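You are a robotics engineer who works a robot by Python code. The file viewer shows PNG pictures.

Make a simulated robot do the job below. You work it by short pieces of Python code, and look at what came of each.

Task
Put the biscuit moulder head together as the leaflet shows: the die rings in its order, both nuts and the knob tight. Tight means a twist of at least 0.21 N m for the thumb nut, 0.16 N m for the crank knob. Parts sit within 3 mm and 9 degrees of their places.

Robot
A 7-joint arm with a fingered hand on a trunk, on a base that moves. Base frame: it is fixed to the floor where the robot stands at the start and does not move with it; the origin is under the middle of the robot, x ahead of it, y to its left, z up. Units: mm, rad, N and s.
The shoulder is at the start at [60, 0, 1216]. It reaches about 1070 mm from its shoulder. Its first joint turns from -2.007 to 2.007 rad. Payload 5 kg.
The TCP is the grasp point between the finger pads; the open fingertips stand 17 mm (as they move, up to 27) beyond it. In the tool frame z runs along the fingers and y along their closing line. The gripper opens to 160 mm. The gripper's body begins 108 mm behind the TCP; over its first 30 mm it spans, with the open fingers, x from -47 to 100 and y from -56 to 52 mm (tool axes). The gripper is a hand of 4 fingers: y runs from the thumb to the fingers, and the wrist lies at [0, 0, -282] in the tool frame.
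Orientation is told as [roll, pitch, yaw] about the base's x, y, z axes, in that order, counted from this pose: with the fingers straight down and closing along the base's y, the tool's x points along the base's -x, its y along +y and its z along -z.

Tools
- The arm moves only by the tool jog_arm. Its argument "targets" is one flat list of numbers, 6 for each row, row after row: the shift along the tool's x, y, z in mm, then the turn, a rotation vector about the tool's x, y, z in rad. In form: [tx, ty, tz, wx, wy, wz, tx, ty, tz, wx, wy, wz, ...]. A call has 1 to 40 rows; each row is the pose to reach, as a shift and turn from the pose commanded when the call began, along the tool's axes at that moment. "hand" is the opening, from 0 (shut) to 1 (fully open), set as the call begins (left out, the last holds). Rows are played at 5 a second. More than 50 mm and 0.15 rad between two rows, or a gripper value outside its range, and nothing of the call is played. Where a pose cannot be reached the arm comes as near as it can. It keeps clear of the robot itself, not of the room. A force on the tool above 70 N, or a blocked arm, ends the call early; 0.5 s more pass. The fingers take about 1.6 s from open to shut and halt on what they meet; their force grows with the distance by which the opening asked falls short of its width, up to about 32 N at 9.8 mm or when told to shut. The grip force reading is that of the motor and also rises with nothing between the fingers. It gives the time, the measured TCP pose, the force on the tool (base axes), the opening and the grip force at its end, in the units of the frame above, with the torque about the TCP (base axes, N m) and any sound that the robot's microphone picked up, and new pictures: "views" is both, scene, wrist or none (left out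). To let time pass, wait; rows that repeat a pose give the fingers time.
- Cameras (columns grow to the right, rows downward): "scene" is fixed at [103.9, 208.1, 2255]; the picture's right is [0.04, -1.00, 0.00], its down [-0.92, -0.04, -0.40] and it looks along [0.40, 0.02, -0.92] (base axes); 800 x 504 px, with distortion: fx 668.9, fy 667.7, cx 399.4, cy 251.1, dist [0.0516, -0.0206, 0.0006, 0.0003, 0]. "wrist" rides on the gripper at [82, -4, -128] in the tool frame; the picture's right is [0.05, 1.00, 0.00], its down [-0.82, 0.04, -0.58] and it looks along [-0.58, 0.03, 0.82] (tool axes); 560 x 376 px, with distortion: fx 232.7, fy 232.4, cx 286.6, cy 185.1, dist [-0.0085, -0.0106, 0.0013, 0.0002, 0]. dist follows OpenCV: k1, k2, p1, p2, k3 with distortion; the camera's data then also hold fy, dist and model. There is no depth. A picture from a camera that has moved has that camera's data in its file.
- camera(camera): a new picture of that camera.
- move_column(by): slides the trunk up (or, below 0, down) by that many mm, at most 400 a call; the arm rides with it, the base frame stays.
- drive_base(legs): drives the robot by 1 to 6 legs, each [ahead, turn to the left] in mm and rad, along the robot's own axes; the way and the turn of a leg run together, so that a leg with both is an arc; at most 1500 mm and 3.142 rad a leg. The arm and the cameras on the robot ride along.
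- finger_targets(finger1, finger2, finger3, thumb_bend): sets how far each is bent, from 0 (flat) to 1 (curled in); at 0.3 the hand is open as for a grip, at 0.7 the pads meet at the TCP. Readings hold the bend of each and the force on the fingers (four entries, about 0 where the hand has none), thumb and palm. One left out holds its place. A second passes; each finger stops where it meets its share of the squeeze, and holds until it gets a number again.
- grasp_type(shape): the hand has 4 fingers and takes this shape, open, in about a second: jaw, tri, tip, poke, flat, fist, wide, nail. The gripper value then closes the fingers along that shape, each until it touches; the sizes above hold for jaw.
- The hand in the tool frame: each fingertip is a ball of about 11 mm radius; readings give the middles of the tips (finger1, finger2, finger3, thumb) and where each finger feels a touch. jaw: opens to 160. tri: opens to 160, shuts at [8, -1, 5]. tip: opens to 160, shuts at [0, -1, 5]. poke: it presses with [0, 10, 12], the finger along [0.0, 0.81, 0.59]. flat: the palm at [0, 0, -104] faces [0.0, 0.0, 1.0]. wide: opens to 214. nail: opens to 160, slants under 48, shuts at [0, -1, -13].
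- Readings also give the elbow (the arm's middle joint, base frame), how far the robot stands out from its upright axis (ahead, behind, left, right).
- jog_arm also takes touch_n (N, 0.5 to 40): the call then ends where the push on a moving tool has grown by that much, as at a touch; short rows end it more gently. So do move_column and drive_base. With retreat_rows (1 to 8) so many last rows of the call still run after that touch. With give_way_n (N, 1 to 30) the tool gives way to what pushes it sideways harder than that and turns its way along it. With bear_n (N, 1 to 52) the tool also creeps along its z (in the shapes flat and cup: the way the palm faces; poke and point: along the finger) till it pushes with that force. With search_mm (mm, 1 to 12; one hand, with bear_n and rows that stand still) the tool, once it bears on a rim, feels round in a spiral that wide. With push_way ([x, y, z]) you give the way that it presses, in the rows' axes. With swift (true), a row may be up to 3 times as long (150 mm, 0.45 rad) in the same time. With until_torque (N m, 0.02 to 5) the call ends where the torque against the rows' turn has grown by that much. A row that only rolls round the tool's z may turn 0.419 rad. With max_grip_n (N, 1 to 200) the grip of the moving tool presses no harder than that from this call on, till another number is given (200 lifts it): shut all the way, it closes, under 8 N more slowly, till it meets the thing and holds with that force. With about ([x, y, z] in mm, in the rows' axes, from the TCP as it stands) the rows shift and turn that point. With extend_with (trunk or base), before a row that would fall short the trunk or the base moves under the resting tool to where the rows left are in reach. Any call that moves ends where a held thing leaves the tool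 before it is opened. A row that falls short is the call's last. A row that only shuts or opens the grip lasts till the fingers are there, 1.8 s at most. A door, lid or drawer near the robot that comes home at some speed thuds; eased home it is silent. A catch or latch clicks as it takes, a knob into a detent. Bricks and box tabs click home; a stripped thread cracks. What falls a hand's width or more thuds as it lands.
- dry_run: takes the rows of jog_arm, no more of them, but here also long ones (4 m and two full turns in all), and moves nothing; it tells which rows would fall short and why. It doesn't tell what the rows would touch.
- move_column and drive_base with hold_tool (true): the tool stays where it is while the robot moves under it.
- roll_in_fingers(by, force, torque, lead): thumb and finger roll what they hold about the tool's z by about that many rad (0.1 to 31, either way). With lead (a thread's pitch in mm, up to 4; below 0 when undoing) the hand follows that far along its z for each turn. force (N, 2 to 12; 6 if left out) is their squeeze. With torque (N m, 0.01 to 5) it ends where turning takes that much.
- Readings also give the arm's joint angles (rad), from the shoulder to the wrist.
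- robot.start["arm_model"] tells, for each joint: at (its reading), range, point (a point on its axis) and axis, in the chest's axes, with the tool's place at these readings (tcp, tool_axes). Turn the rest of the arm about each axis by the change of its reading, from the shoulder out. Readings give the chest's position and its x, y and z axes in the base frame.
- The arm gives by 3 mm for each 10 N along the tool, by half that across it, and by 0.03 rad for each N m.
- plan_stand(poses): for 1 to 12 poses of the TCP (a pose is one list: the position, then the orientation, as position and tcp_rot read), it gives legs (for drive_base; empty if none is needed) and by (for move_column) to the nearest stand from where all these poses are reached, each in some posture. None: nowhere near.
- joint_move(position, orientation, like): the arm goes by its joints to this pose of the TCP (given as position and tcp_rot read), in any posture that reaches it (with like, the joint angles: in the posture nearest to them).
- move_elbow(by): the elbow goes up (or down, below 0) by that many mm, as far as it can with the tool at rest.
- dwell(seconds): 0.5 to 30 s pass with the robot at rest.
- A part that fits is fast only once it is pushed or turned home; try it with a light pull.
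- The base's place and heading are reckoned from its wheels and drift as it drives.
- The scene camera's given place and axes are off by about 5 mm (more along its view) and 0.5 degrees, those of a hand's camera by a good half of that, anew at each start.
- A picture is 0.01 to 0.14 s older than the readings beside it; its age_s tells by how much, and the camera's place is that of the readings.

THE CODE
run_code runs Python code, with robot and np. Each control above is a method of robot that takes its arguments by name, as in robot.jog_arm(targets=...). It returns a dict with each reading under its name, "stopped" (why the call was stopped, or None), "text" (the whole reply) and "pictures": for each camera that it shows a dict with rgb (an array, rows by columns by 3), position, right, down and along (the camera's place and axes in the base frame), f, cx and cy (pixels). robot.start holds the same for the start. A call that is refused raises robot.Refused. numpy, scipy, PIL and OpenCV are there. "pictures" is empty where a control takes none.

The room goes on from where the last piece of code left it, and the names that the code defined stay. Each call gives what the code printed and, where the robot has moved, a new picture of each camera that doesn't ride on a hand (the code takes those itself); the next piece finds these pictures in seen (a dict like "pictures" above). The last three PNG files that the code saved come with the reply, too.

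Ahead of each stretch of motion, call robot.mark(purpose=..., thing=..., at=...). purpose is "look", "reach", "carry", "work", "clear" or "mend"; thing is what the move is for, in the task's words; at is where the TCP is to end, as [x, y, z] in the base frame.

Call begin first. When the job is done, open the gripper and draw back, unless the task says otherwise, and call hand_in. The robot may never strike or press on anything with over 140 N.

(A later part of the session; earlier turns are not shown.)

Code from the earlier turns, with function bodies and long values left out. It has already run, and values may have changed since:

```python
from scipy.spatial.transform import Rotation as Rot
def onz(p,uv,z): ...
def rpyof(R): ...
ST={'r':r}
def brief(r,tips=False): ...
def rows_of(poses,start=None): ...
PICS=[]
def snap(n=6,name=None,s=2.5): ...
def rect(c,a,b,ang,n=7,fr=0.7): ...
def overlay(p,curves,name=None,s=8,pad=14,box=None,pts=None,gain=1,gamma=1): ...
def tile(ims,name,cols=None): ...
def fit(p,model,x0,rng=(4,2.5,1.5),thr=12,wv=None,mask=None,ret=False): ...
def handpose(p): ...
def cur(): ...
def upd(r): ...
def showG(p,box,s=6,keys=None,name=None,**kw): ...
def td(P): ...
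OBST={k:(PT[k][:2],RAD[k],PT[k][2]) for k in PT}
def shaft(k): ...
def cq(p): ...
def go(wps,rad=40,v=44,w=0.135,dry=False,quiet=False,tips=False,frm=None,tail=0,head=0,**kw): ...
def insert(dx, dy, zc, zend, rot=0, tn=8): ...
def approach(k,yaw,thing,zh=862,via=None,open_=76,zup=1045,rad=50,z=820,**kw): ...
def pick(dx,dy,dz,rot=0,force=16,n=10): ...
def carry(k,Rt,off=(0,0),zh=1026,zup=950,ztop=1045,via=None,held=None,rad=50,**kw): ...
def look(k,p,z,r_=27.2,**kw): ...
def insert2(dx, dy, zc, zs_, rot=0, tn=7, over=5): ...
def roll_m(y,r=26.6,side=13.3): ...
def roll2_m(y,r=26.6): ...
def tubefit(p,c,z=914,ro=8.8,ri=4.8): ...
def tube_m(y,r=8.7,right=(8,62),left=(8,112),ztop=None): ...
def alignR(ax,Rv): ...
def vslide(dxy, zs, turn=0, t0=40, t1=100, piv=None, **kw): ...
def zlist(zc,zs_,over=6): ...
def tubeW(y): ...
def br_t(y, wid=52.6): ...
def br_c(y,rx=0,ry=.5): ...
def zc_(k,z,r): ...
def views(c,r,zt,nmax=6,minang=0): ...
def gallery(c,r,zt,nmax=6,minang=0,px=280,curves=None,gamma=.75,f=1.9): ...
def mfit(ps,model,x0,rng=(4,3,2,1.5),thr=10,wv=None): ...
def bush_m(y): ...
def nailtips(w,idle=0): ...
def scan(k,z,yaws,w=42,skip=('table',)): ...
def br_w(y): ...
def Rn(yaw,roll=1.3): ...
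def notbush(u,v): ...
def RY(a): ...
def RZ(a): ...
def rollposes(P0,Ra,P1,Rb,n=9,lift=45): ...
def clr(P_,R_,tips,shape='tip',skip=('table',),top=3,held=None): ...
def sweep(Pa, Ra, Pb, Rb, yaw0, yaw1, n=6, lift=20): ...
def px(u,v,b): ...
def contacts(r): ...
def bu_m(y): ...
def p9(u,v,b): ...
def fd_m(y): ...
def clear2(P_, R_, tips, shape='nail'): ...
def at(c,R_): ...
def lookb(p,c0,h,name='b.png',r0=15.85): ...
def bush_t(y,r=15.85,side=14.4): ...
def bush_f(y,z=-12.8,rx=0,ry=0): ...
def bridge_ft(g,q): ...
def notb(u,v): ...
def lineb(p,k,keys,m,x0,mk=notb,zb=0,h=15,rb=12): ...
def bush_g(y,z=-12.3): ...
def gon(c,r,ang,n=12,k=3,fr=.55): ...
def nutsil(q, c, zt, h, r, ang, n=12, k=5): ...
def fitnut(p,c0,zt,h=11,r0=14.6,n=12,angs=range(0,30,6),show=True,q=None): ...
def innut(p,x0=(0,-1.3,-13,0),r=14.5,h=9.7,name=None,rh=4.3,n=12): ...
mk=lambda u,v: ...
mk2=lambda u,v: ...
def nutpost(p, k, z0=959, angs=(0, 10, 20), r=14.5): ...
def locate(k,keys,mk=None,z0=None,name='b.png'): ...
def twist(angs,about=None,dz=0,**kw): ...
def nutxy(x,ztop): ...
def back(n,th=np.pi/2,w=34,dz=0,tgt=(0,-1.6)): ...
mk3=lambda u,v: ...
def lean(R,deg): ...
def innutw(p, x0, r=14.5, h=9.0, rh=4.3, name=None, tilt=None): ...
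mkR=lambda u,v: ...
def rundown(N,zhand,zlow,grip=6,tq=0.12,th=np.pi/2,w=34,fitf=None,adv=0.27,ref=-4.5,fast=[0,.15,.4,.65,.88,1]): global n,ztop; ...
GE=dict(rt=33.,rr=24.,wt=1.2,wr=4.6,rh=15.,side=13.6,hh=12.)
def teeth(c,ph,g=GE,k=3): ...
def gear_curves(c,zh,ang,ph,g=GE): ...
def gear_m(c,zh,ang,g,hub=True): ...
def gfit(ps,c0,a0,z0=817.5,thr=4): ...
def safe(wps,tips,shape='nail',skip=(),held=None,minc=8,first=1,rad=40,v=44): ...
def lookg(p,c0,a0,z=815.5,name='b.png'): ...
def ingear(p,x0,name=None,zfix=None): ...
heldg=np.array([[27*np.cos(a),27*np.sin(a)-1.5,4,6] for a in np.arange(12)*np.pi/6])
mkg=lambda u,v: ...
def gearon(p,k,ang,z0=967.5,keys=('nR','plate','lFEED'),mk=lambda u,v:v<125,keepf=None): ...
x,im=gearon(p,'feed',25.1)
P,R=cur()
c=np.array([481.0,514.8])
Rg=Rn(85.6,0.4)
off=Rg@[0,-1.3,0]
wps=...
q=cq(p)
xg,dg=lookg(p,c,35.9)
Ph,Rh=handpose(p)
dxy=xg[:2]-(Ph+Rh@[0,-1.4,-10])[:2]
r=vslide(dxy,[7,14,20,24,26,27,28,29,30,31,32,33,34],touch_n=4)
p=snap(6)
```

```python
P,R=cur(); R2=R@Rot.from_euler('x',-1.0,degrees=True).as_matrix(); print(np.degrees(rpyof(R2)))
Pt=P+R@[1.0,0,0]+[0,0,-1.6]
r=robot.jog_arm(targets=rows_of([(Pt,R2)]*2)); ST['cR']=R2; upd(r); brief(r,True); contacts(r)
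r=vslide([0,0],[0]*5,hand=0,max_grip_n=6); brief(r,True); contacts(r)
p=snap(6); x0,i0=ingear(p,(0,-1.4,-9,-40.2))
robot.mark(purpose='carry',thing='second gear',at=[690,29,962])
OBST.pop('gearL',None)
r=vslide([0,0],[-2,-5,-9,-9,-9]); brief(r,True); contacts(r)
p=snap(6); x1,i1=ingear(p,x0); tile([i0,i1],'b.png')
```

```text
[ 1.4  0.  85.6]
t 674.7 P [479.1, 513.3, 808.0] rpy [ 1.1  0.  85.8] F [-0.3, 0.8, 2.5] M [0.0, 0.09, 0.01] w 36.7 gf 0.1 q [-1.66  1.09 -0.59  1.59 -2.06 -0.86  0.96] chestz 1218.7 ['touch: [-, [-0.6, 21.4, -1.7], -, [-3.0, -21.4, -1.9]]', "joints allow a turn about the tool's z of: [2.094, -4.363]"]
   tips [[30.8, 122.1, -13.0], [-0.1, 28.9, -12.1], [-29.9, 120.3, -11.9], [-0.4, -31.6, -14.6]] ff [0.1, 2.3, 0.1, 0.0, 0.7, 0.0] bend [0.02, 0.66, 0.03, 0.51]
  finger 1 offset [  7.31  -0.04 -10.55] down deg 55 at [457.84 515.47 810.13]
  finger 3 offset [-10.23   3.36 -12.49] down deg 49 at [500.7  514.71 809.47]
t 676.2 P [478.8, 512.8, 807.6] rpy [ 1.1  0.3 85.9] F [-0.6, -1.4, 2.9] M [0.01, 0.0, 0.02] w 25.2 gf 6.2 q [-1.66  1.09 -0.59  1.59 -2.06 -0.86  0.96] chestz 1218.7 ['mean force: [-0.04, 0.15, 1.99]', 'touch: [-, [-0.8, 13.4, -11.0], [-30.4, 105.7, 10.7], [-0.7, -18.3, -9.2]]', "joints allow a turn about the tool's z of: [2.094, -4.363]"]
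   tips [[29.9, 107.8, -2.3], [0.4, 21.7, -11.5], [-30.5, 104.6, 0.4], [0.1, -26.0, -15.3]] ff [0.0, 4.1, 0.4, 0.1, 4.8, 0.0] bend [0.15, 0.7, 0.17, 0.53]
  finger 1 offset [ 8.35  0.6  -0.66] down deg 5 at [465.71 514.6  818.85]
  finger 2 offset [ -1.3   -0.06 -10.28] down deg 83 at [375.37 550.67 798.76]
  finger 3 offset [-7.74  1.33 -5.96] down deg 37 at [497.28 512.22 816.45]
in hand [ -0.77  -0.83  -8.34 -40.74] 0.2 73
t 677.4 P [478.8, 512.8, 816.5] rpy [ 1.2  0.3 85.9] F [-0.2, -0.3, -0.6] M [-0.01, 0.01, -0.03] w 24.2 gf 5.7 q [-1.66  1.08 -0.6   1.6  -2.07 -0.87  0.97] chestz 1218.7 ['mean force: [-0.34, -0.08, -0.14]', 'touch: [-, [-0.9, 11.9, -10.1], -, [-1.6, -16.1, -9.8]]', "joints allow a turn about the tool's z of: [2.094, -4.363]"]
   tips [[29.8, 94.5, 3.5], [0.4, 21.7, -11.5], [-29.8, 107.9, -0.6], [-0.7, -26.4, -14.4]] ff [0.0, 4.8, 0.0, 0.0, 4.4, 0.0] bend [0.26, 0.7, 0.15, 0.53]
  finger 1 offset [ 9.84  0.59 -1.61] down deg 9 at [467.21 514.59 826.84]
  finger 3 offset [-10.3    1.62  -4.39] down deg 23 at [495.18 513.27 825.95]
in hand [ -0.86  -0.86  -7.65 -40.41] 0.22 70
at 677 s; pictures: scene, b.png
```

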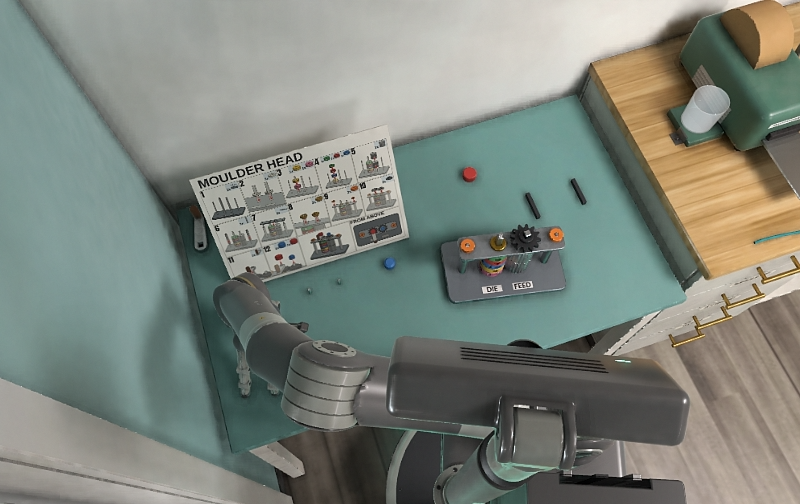

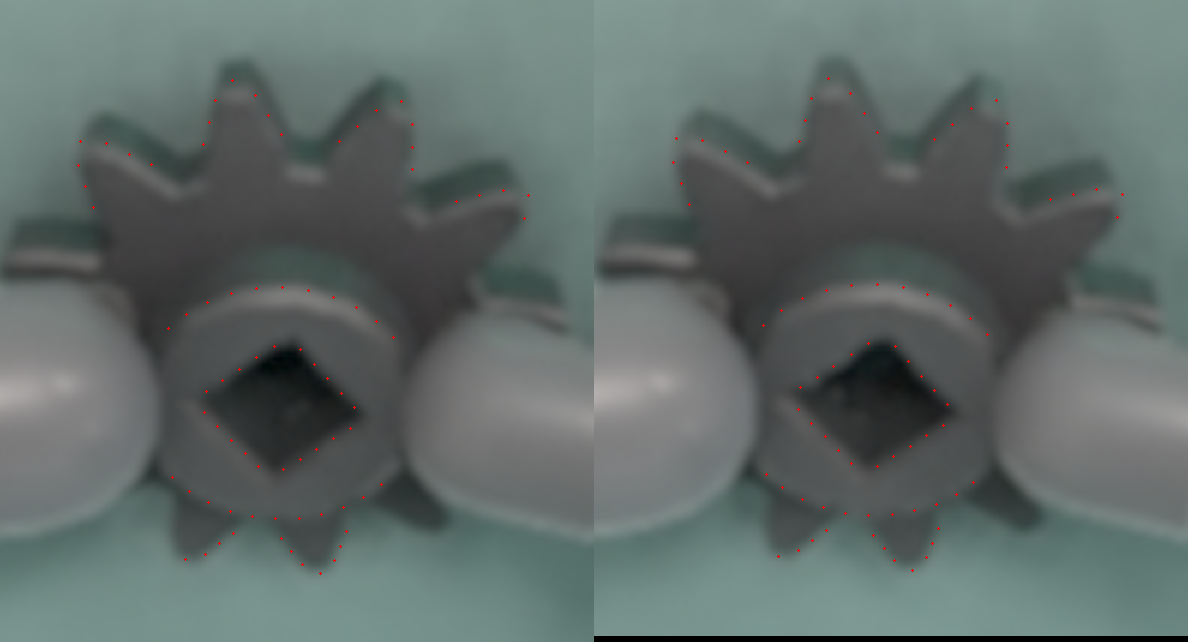

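```python
P,R=cur(); Rg=Rn(59.7,1.3); c=shaft('die')[:2]; gb=np.array([0.6,-1.0,8.2]); off=Rg@gb
wps=[(np.r_[P[:2],870],R),(np.r_[P[:2]+[45,-170],1000],Rn(76,1.3)),(np.r_[c-off[:2]+[-50,90],1050],Rn(63,1.3)),(np.r_[c-off[:2],1050],Rg),(np.r_[c-off[:2],1020],Rg)]
safe(wps,ST['r']['fingertips'],held=heldg,skip=('table',),first=0,rad=45,v=26)
print(clr(np.r_[c-off[:2],961],Rg,nailtips(25,2),'nail',skip=('table','die','gearF'),top=5))
r=go(wps,rad=45,v=26,tips=True); contacts(r)
p=snap(6,'a.png',2.5); x1,i1=ingear(p,x0); tile([i1,showG(p,[130,0,400,230],3.3,keys=['Ftop','Dtop','nR','nL','lFEED','lDIE','plate','bridge'])],'b.png')
```

```text
27 [('die', (18.7, 26, 30)), ('feed', (31.6, 26, 41)), ('hubF', (39.8, 26, 41)), ('gearF', (46.4, 26, 40)), ('nutLf', (57.4, 26, 35))]
[('bushD', 11.1, 12), ('B4', 17.4, 24), ('B5', 17.4, 24), ('B6', 17.5, 12), ('B7', 17.5, 12)]
cR resynced
t 679.5 P [501.5, 425.8, 938.9] rpy [ 1.  -0.1 80.7] F [-0.8, 0.1, 0.0] M [-0.02, -0.01, -0.01] w 8.7 gf 0.0 q [-1.74  0.75 -0.76  1.92 -2.15 -0.92  0.96] chestz 1217.3 ["joints allow a turn about the tool's z of: [1.745, -4.363]", 'heard: thud', 'stopped in row 9: the held thing left the tool; the commanded pose is now the measured one']
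   tips [[29.8, 123.0, -14.3], [0.2, 13.3, -11.2], [-30.3, 119.3, -9.4], [-0.2, -18.7, -14.3]] ff [0.0, 0.0, 0.0, 0.0, 0.1, 0.1] bend [0.02, 0.73, 0.06, 0.58]
in hand [  3.52  -1.74 -14.91 -36.4 ] 0.2 14
Traceback (most recent call last):
  File "code231", line 6, in <module>
    p=snap(6,'a.png',2.5); x1,i1=ingear(p,x0); tile([i1,showG(p,[130,0,400,230],3.3,keys=['Ftop','Dtop','nR','nL','lFEED','lDIE','plate','bridge'])],'b.png')
                                                        ~~~~~^^^^^^^^^^^^^^^^^^^^^^^^^^^^^^^^^^^^^^^^^^^^^^^^^^^^^^^^^^^^^^^^^^^^^^^^^^^^^^^^^^^^^^
  File "code19", line 27, in showG
    q=cp(p); return overlay(q,[FT[k](G,q)[0] for k in (keys or FT)],name,s,box=box,**kw)
                    ~~~~~~~^^^^^^^^^^^^^^^^^^^^^^^^^^^^^^^^^^^^^^^^^^^^^^^^^^^^^^^^^^^^^
  File "code10", line 35, in overlay
    for q in np.atleast_2d(u): cv2.circle(im,(int((q[0]-x0+.5)*s),int((q[1]-y0+.5)*s)),1 if len(np.atleast_2d(u))>3 else 3,cols[i%6],-1)
                               ~~~~~~~~~~^^^^^^^^^^^^^^^^^^^^^^^^^^^^^^^^^^^^^^^^^^^^^^^^^^^^^^^^^^^^^^^^^^^^^^^^^^^^^^^^^^^^^^^^^^^^^^^
cv2.error: OpenCV(4.12.0) :-1: error: (-5:Bad argument) in function 'circle'
> Overload resolution failed:
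>  - Can't parse 'center'. Sequence item with index 0 has a wrong type
>  - Can't parse 'center'. Sequence item with index 0 has a wrong type
at 680 s; pictures: scene, a.png
```

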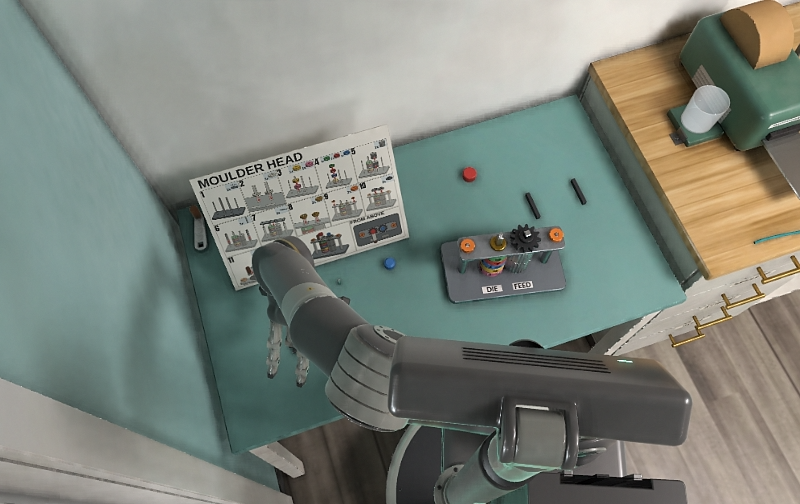

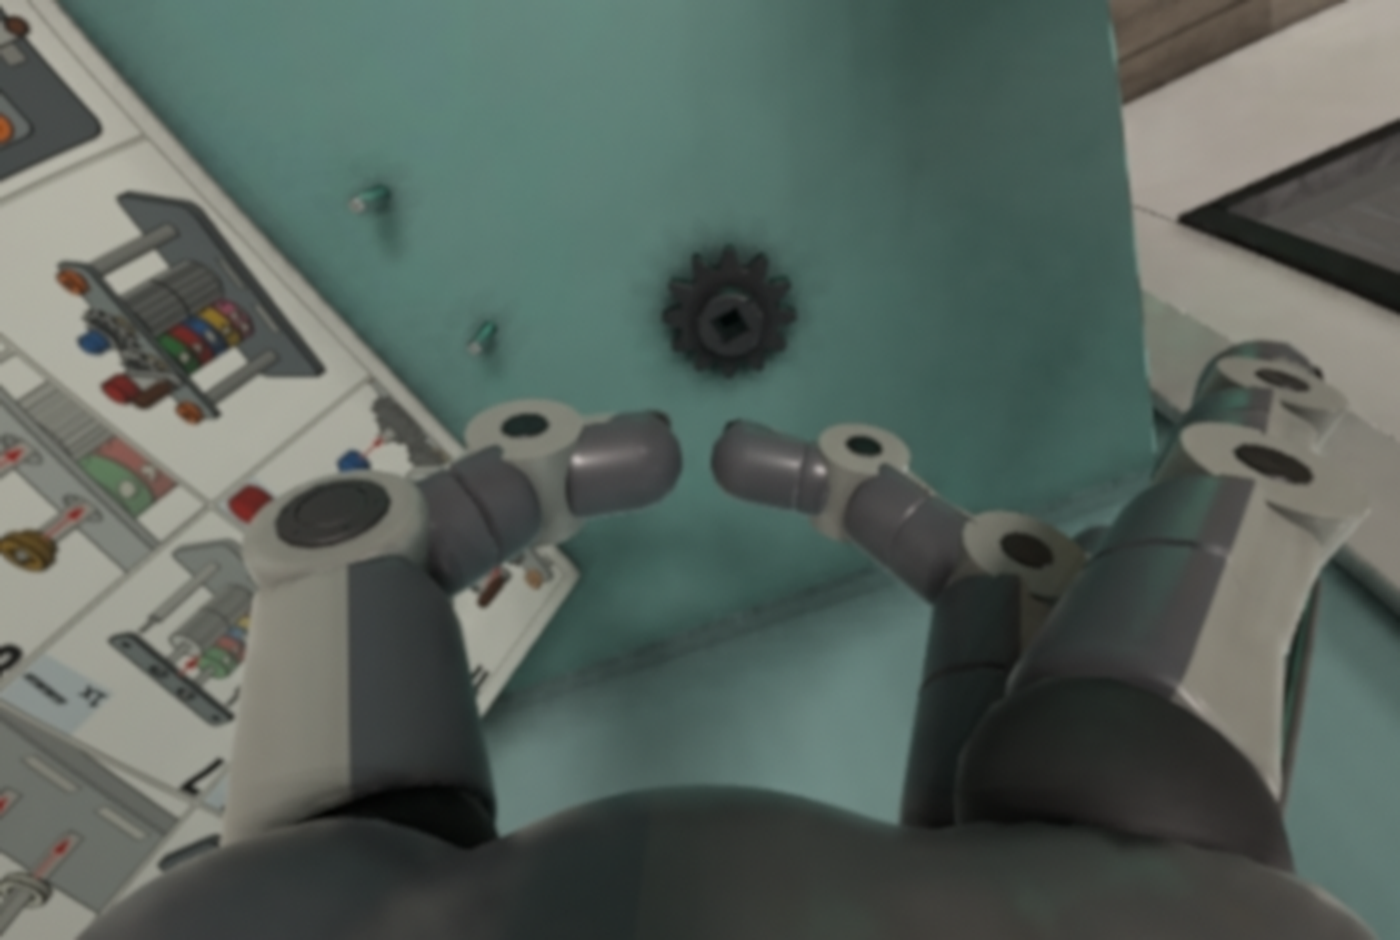

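```python
p=PICS[-1]; q=cq(p); c=onz(q,[730/2.5,322/2.5],815.3)[:2]; print(c)
best=[]
for a in range(0,90,10):
    x,res,nn=fit(q,lambda y:gear_m(y[:2],815.3,y[2],GE),[c[0],c[1],a],rng=(2.5,1.5,1.2),thr=4); best.append((res+0.004*(140-nn),x,nn))
best.sort(key=lambda a:a[0]); print([(round(b[0],2),np.round(b[1],1),b[2]) for b in best[:4]])
xg=best[0][1]; overlay(q,[gear_m(xg[:2],815.3,xg[2],GE)[0]],'b.png',12,pad=8,gamma=.55); print(td(xg[:2]))
```

```text
[492.68 442.5 ]
[(np.float64(0.36), array([493. , 443.5,  25.3]), np.int64(122)), (np.float64(0.41), array([492.8, 443.3,  55.8]), np.int64(106)), (np.float64(0.42), array([493.1, 443.7,  24.5]), np.int64(112)), (np.float64(0.42), array([492.9, 443.3,  -4. ]), np.int64(107))]
[236.79 181.53]
at 680 s; pictures: b.png
```

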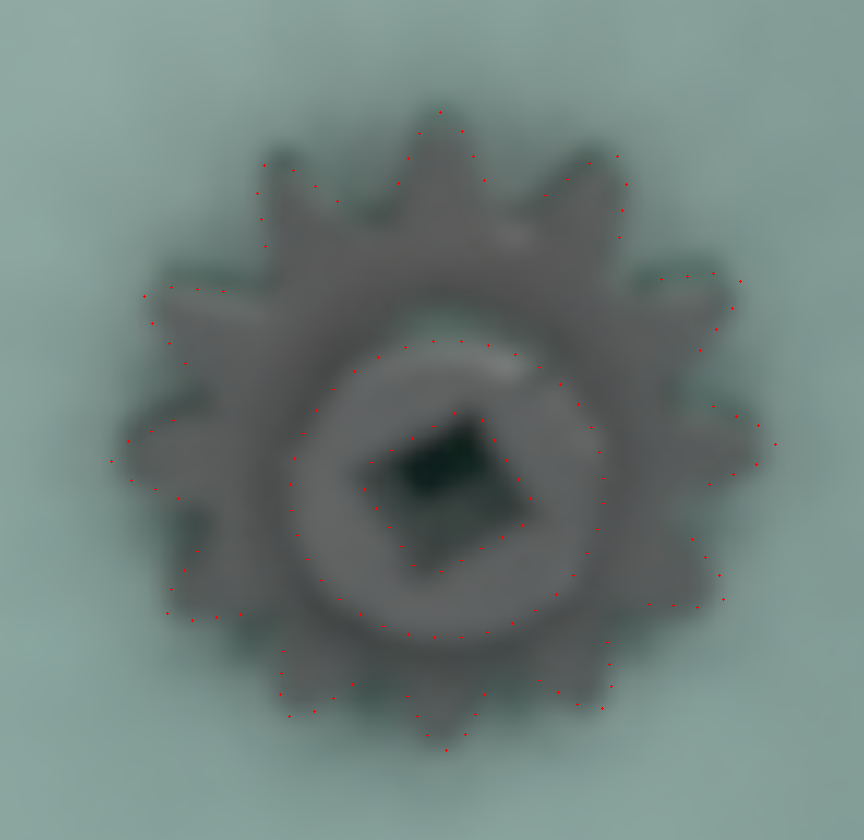

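```python
c=xg[:2].copy(); Rg=Rn(100.3,0.8); off=Rg@[0,-1.4,0]; P,R=cur()
wps=[(np.r_[c-off[:2],870],Rg),(np.r_[c-off[:2],834],Rg)]
safe(wps,nailtips(37),first=0)
robot.mark(purpose='mend',thing='second gear',at=[493,443,807])
r=go(wps,hand=37/160,tips=True)
p=snap(6); xg,dg=lookg(p,c,25.3)
Ph,Rh=handpose(p); dxy=xg[:2]-(Ph+Rh@[0,-1.4,-10])[:2]; print(dxy)
if np.linalg.norm(dxy)<7:
    r=vslide(dxy,[7,14,19,22,24,25,26,27,28,29,30,31,32],touch_n=5); brief(r,True); contacts(r)
    p=snap(6); x0,i0=ingear(p,(0,-1.4,-9,-15),name='a.png')
```

```text
5 [('table', (36.4, 4, 12)), ('peg2', (56.0, 4, 26)), ('peg1', (107.8, 4, 26)), ('leaf', (114.4, 4, 26)), ('wall', (145.5, 0, 18))]
t 681.1 P [494.0, 442.3, 835.7] rpy [  0.7  -0.2 100.3] F [-0.3, 0.0, 0.2] M [0.02, -0.04, 0.0] w 36.3 gf 0.1 q [-1.63  0.93 -0.57  1.84 -2.1  -0.74  0.54] chestz 1217.2 ["joints allow a turn about the tool's z of: [2.443, -4.014]"]
   tips [[30.1, 124.5, -14.6], [-0.3, 28.9, -10.8], [-30.4, 125.9, -15.0], [-0.3, -31.2, -14.0]] ff [0.1, 0.0, 0.0, 0.1, 0.1, 0.1] bend [0.02, 0.65, 0.01, 0.5]
free [493.6 444.6 815.3  24.3] 0.32 124 fixed [493.6 444.5  24.3] 0.31 hand [493.7 443.1 835.6] [  0.6  -0.1 100.2] in tool [-1.4 -0.3 20.3]
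[-1.64  1.2 ]
t 683.9 P [492.7, 444.5, 808.9] rpy [  0.7  -0.2 100.3] F [0.4, -0.1, 1.0] M [0.0, 0.03, -0.02] w 36.6 gf 0.1 q [-1.61  0.99 -0.54  1.82 -2.08 -0.7   0.51] chestz 1217.1 ['touch: [-, [1.9, 23.6, -0.4], -, [4.6, -20.9, -1.7]]', "joints allow a turn about the tool's z of: [2.618, -4.014]", "stopped in row 10: the force on the tool changed by as much as was asked; the commanded pose now lies on the row's line, as far along as the tool got"]
   tips [[30.1, 124.5, -14.6], [-0.7, 29.2, -12.5], [-30.4, 125.9, -15.0], [-0.3, -31.2, -14.0]] ff [0.1, 1.1, 0.1, 0.0, 0.3, 0.0] bend [0.02, 0.65, 0.01, 0.5]
  finger 1 offset [  5.82  -1.54 -12.18] down deg 64 at [469.82 438.42 809.58]
  finger 3 offset [ -9.41  -6.64 -12.2 ] down deg 47 at [514.1  443.7  810.33]
in hand [  0.73  -0.81  -7.12 -14.08] 0.29 76
at 684 s; pictures: scene, b.png, a.png
```

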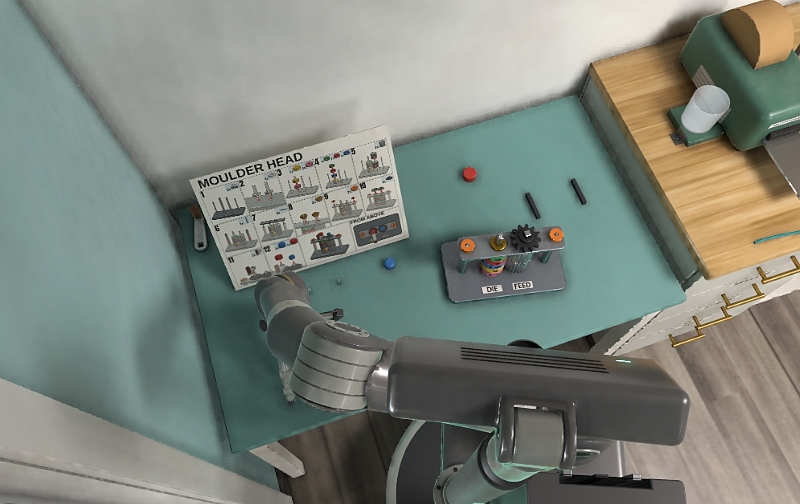

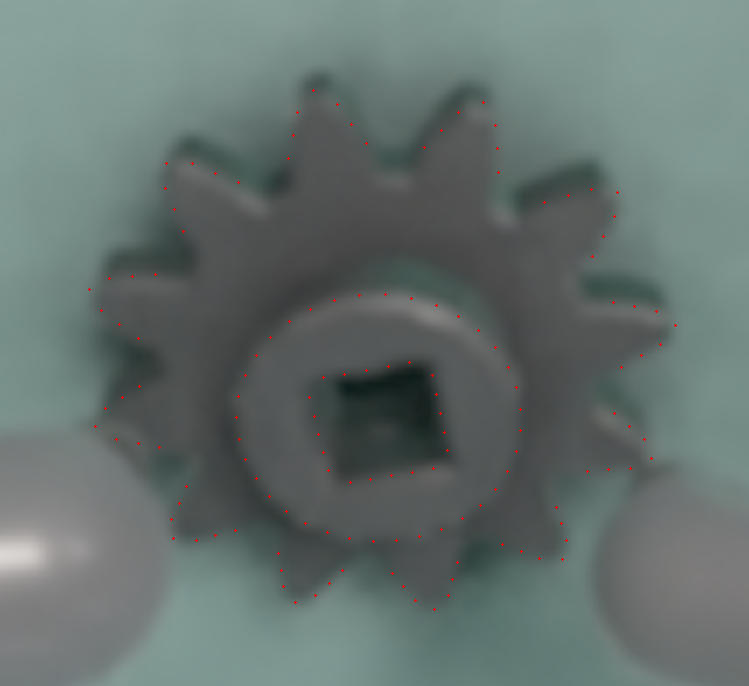

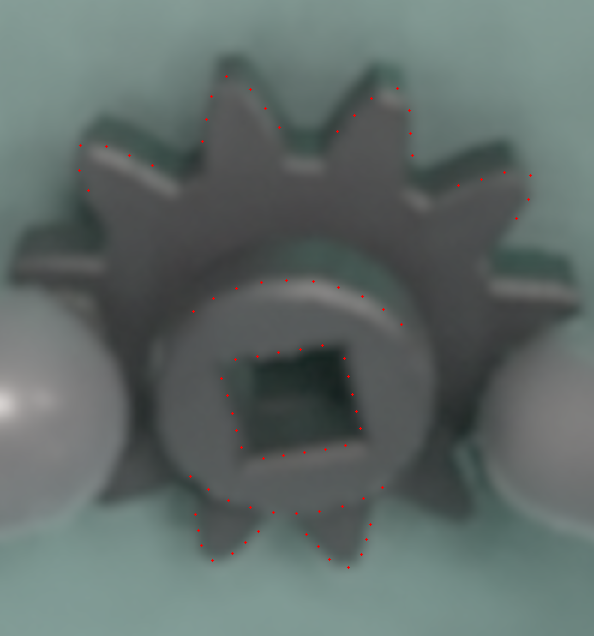

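```python
P,R=cur(); d=R@[2.4,0.3,0]
r=vslide(d[:2],[0,1.4,1.4]); brief(r,True); contacts(r)
p=snap(4); x0,i00=ingear(p,(0,-1.4,-9,-14)); print(nutxy(x0,r['position'][2]+9.5))
r=vslide([0,0],[0]*6,hand=0,max_grip_n=22); brief(r,True); contacts(r)
p=snap(6); x0,i0=ingear(p,(0,-1.4,-9,-14)); print(nutxy(x0,r['position'][2]+9.5)); tile([i00,i0],'b.png')
```

```text
t 684.5 P [492.8, 442.1, 808.1] rpy [  0.7  -0.3 100.4] F [-0.4, 0.1, 2.8] M [0.02, 0.01, -0.02] w 36.7 gf 0.0 q [-1.6   0.98 -0.54  1.83 -2.07 -0.7   0.5 ] chestz 1217.2 ['touch: [-, [2.2, 23.3, -1.1], -, [3.8, -21.7, -2.0]]', "joints allow a turn about the tool's z of: [2.618, -4.014]"]
   tips [[30.1, 124.5, -14.6], [-0.7, 29.2, -12.5], [-30.4, 125.9, -15.0], [-0.3, -31.2, -14.0]] ff [0.1, 1.7, 0.1, 0.1, 1.2, 0.0] bend [0.02, 0.66, 0.01, 0.5]
  finger 1 offset [  6.18  -1.76 -11.48] down deg 61 at [470.29 435.73 809.47]
  finger 3 offset [ -8.76  -5.71 -11.91] down deg 49 at [514.85 442.27 809.82]
in hand [ -1.2   -1.15  -7.54 -13.88] 0.3 73
[ 0.18 -1.14 -9.5 ]
t 686.2 P [492.9, 442.2, 807.8] rpy [  0.7  -0.2 100.3] F [0.3, -0.2, 2.3] M [-0.01, 0.13, -0.03] w 23.3 gf 21.7 q [-1.61  0.99 -0.54  1.82 -2.07 -0.7   0.5 ] chestz 1217.2 ['mean force: [0.29, 0.14, 2.59]', 'touch: [[30.2, 104.3, 9.0], [-0.9, 12.4, -9.7], [-29.9, 104.8, 9.4], [-0.2, -15.9, -10.3]]', "joints allow a turn about the tool's z of: [2.618, -4.014]"]
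   tips [[30.2, 104.1, -0.5], [0.0, 20.6, -13.7], [-30.6, 104.7, -1.0], [0.2, -25.2, -14.7]] ff [0.7, 17.3, 0.4, 0.0, 17.6, 0.0] bend [0.18, 0.71, 0.18, 0.53]
  finger 0 offset [-0.32 -0.02 -9.5 ] down deg 88 at [395.55 393.91 799.93]
  finger 1 offset [ 7.86  2.35 -4.09] down deg 27 at [480.66 440.86 817.65]
  finger 2 offset [ -0.1   -0.69 -10.4 ] down deg 86 at [384.34 452.95 799.78]
  finger 3 offset [-9.28 -1.26 -4.29] down deg 25 at [508.64 445.21 817.91]
in hand [ -1.    -1.04  -8.03 -12.84] 0.3 74
[ 0.04 -1.04 -9.5 ]
at 686 s; pictures: scene, b.png
```

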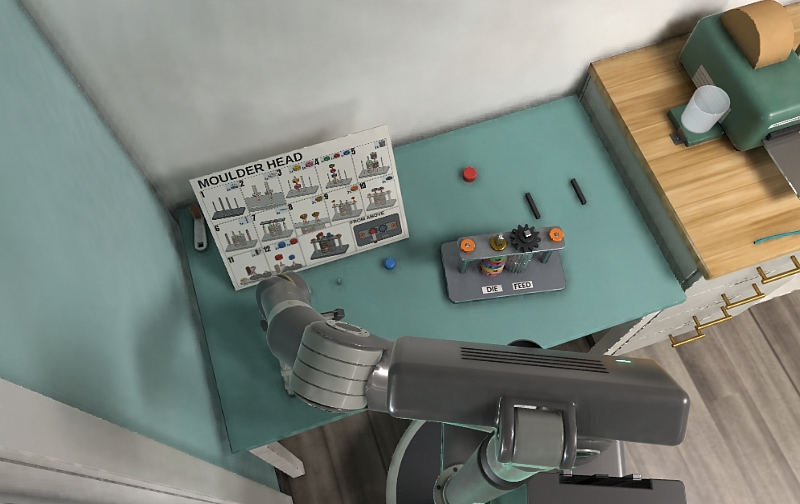

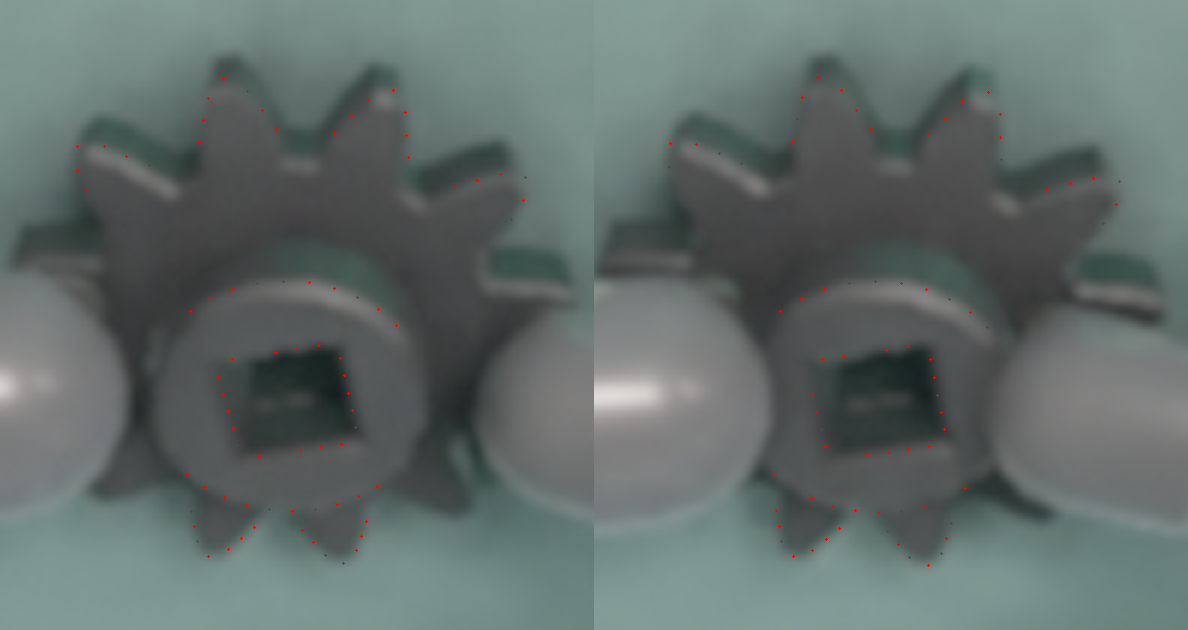

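```python
robot.mark(purpose='carry',thing='second gear',at=[690,29,962])
r=vslide([0,0],[-2,-5,-9,-9,-9]); brief(r,True); contacts(r)
p=snap(6); x1,i1=ingear(p,x0); print(nutxy(x1,r['position'][2]+9.5))
r=upd(robot.dwell(seconds=1.5)); brief(r,True); contacts(r)
p=snap(6); x2,i2=ingear(p,x0); print(nutxy(x2,r['position'][2]+9.5)); tile([i0,i1,i2],'b.png')
```

```text
t 687.4 P [492.3, 443.4, 815.1] rpy [  0.7  -0.2 100.3] F [-0.5, 1.1, -0.9] M [0.0, 0.0, 0.0] w 22.2 gf 21.5 q [-1.61  0.97 -0.55  1.83 -2.08 -0.71  0.51] chestz 1217.1 ['mean force: [-0.01, -0.21, -0.34]', 'touch: [-, [-0.1, 12.9, -9.4], -, [-0.3, -16.7, -9.6]]', "joints allow a turn about the tool's z of: [2.618, -4.014]"]
   tips [[29.4, 96.7, 3.7], [0.6, 20.2, -12.0], [-29.3, 93.6, 4.9], [0.2, -25.2, -14.7]] ff [0.0, 16.7, 0.0, 0.0, 15.9, 0.1] bend [0.26, 0.71, 0.27, 0.54]
  finger 1 offset [ 7.03  1.99 -2.68] down deg 20 at [479.71 441.18 824.65]
  finger 3 offset [-8.52 -1.01 -5.  ] down deg 30 at [508.8  446.66 824.5 ]
in hand [ -0.99  -0.98  -7.5  -12.63] 0.2 73
[ 0.42 -0.97 -9.5 ]
t 688.9 P [492.3, 443.4, 815.1] rpy [  0.7  -0.2 100.3] F [0.1, 0.6, -0.5] M [0.0, -0.05, 0.0] w 22.2 gf 22.1 q [-1.61  0.97 -0.55  1.83 -2.08 -0.71  0.51] chestz 1217.2 ['mean force: [-0.01, 0.0, -0.12]', 'touch: [-, [-0.6, 13.1, -9.6], -, [-0.1, -16.4, -10.4]]']
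   tips [[29.4, 96.7, 3.7], [0.6, 20.2, -12.0], [-29.3, 93.6, 4.9], [0.2, -25.2, -14.7]] ff [0.0, 16.6, 0.1, 0.1, 16.1, 0.0] bend [0.26, 0.71, 0.27, 0.54]
  finger 1 offset [ 6.74  2.45 -2.48] down deg 19 at [479.42 441.64 824.86]
  finger 3 offset [-8.77 -1.27 -4.19] down deg 25 at [508.55 446.4  825.3 ]
in hand [ -0.97  -0.96  -7.58 -12.65] 0.2 75
[ 0.38 -0.96 -9.5 ]
at 689 s; pictures: scene, b.png
```

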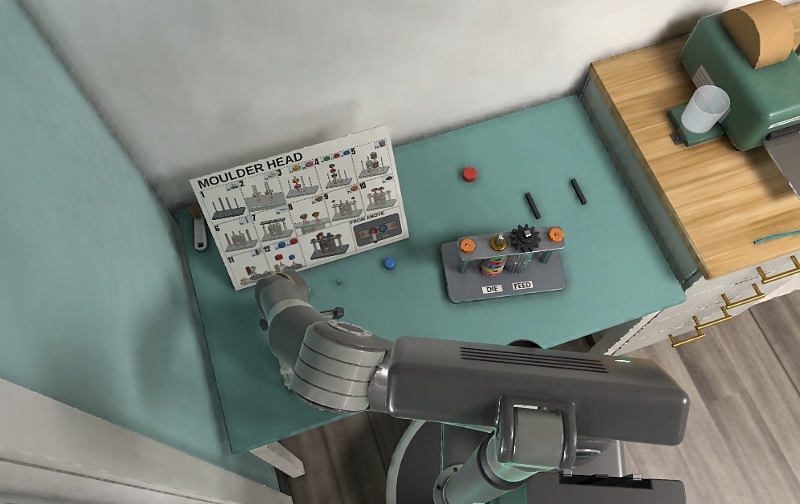

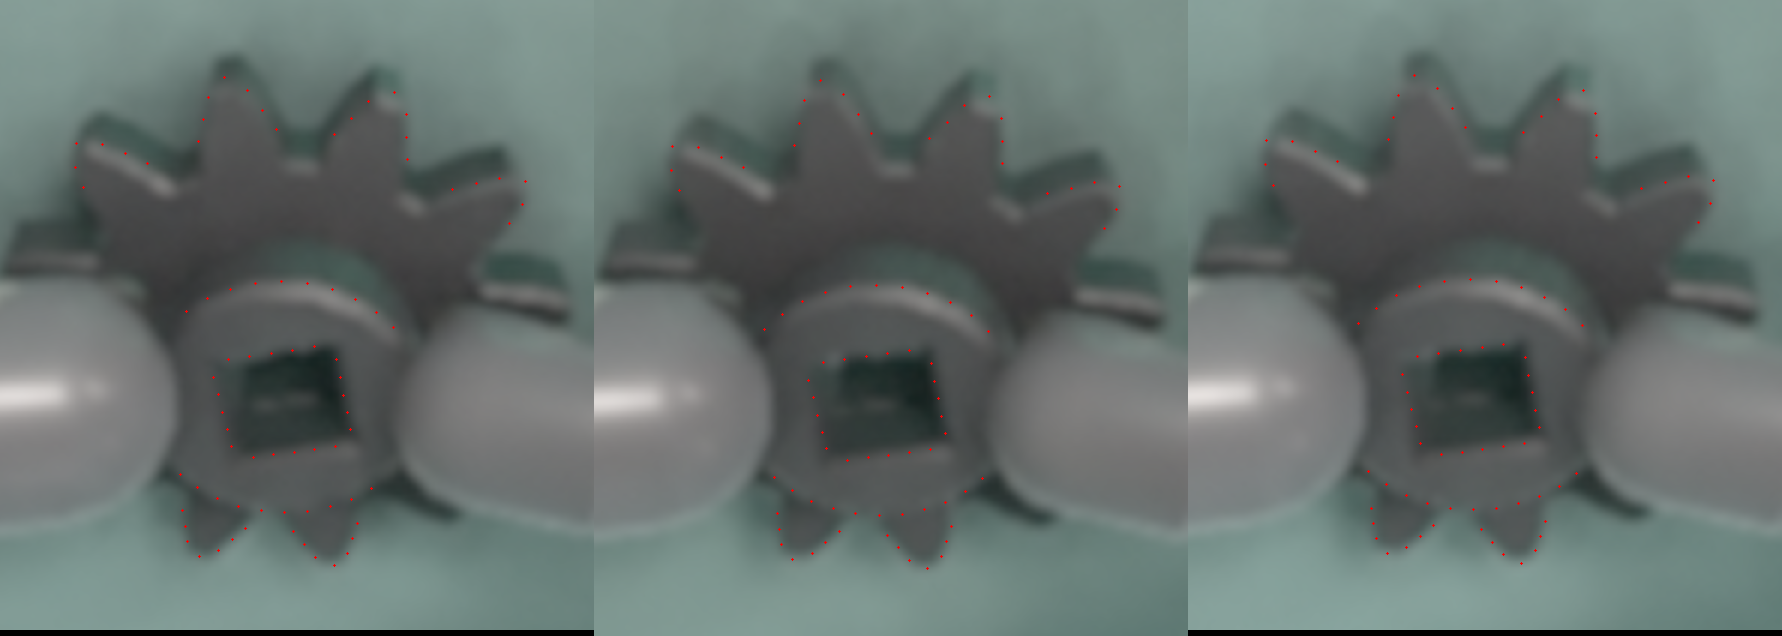

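```python
P,R=cur(); Rg=Rn(100.1-12.7,0.8)
wps=[(np.r_[P[:2]+[5,-20],832],R),(np.array([555,200,836.]),Rg)]
safe(wps,ST['r']['fingertips'],held=heldg,skip=('table',),first=0,rad=20,v=26)
r=go(wps,rad=20,v=26,tips=True); contacts(r)
p=snap(6); x2,i2=ingear(p,x0); print(nutxy(x2,r['position'][2]+9.5)); tile([i1,i2],'b.png')
```

```text
12 [('peg2', (50.5, 0, 27)), ('plate', (59.4, 11, 41)), ('peg1', (63.1, 4, 27)), ('B8', (76.5, 11, 4)), ('cap', (79.4, 8, 27))]
t 691.8 P [554.5, 199.0, 835.0] rpy [ 0.9 -0.5 87.4] F [0.5, 0.2, -0.2] M [-0.02, 0.02, -0.02] w 22.1 gf 22.1 q [-1.17  0.71 -0.45  2.36 -1.83 -0.38 -0.23] chestz 1217.2 ['touch: [-, [-0.9, 13.4, -8.9], -, [0.0, -15.8, -10.2]]', "joints allow a turn about the tool's z of: [3.142, -3.491]"]
   tips [[29.4, 96.7, 3.7], [0.6, 20.2, -12.0], [-29.3, 93.6, 4.9], [0.2, -25.2, -14.7]] ff [0.0, 16.5, 0.0, 0.1, 15.8, 0.0] bend [0.26, 0.71, 0.27, 0.54]
  finger 1 offset [ 6.81  1.22 -3.19] down deg 25 at [541.28 200.41 844.11]
  finger 3 offset [-9.45  0.66 -4.36] down deg 25 at [570.43 198.2  844.96]
in hand [ -1.3   -1.04  -6.83 -12.68] 0.25 64
[ 0.57 -1.04 -9.5 ]
at 692 s; pictures: scene, b.png
```

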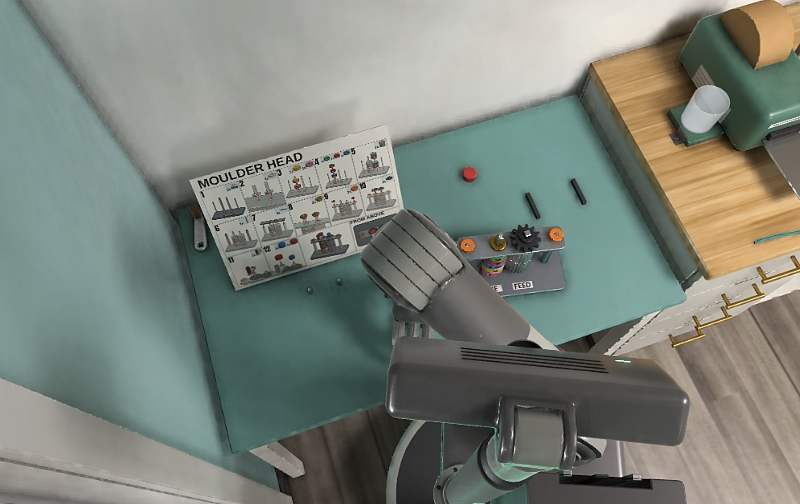

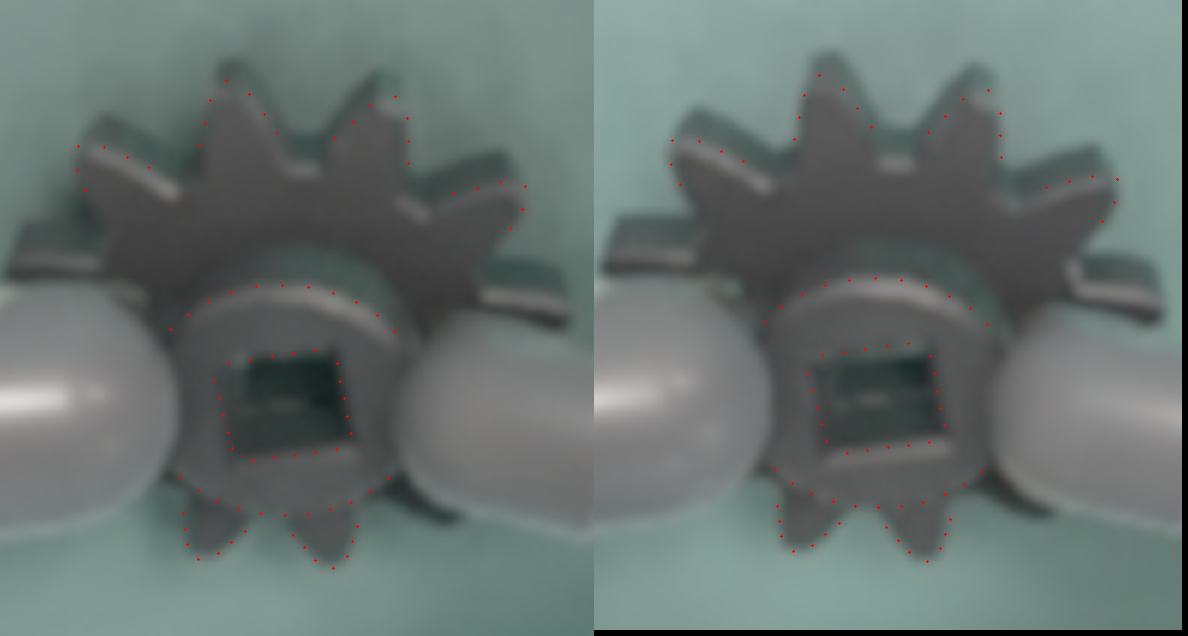

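```python
P,R=cur(); Rg=Rn(87.4,0.8); c=shaft('die')[:2]; gb=np.array([0.3,-1.0,8.7]); off=Rg@gb
wps=[(np.array([590,150,1000.]),Rg),(np.r_[c-off[:2]+[-45,55],1040],Rg),(np.r_[c-off[:2],1040],Rg),(np.r_[c-off[:2],1020],Rg)]
safe(wps,ST['r']['fingertips'],held=heldg,skip=('table',),first=0,rad=40,v=28)
r=go(wps,rad=40,v=28,tips=True); contacts(r)
p=snap(6,'a.png',2.5); x1,i1=ingear(p,x0); print(nutxy(x1,r['position'][2]+9.5))
if not r['stopped']: tile([i1,showG(p,[170,0,400,230],3.6,keys=['Ftop','Dtop','nR','nL','lFEED','lDIE','plate','bridge'])],'b.png')
```

```text
14 [('die', (18.8, 13, 31)), ('feed', (32.2, 13, 30)), ('hubF', (40.3, 13, 30)), ('gearF', (46.8, 13, 41)), ('nutLf', (55.0, 7, 40))]
t 695.0 P [688.1, 26.2, 1019.7] rpy [ 0.9 -0.4 87.4] F [0.2, 0.9, -0.1] M [0.0, -0.01, 0.02] w 22.0 gf 21.9 q [-1.1   0.42 -1.05  2.24 -2.36 -0.9  -0.04] chestz 1217.2 ['touch: [-, [-0.9, 13.0, -8.6], -, [-0.8, -17.3, -9.8]]', "joints allow a turn about the tool's z of: [3.316, -3.316]"]
   tips [[29.4, 96.7, 3.7], [0.6, 20.2, -12.0], [-29.3, 93.6, 4.9], [0.2, -25.2, -14.7]] ff [0.1, 16.4, 0.1, 0.0, 15.5, 0.0] bend [0.26, 0.71, 0.27, 0.54]
  finger 1 offset [ 7.21  1.2  -3.5 ] down deg 26 at [ 675.28   27.61 1028.5 ]
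  finger 3 offset [-7.92  1.39 -4.77] down deg 31 at [ 705.56   26.15 1029.24]
in hand [ -4.94  -0.98  -3.17 -12.56] 0.33 61
[-0.44 -0.97 -9.5 ]
at 695 s; pictures: scene, a.png, b.png
```

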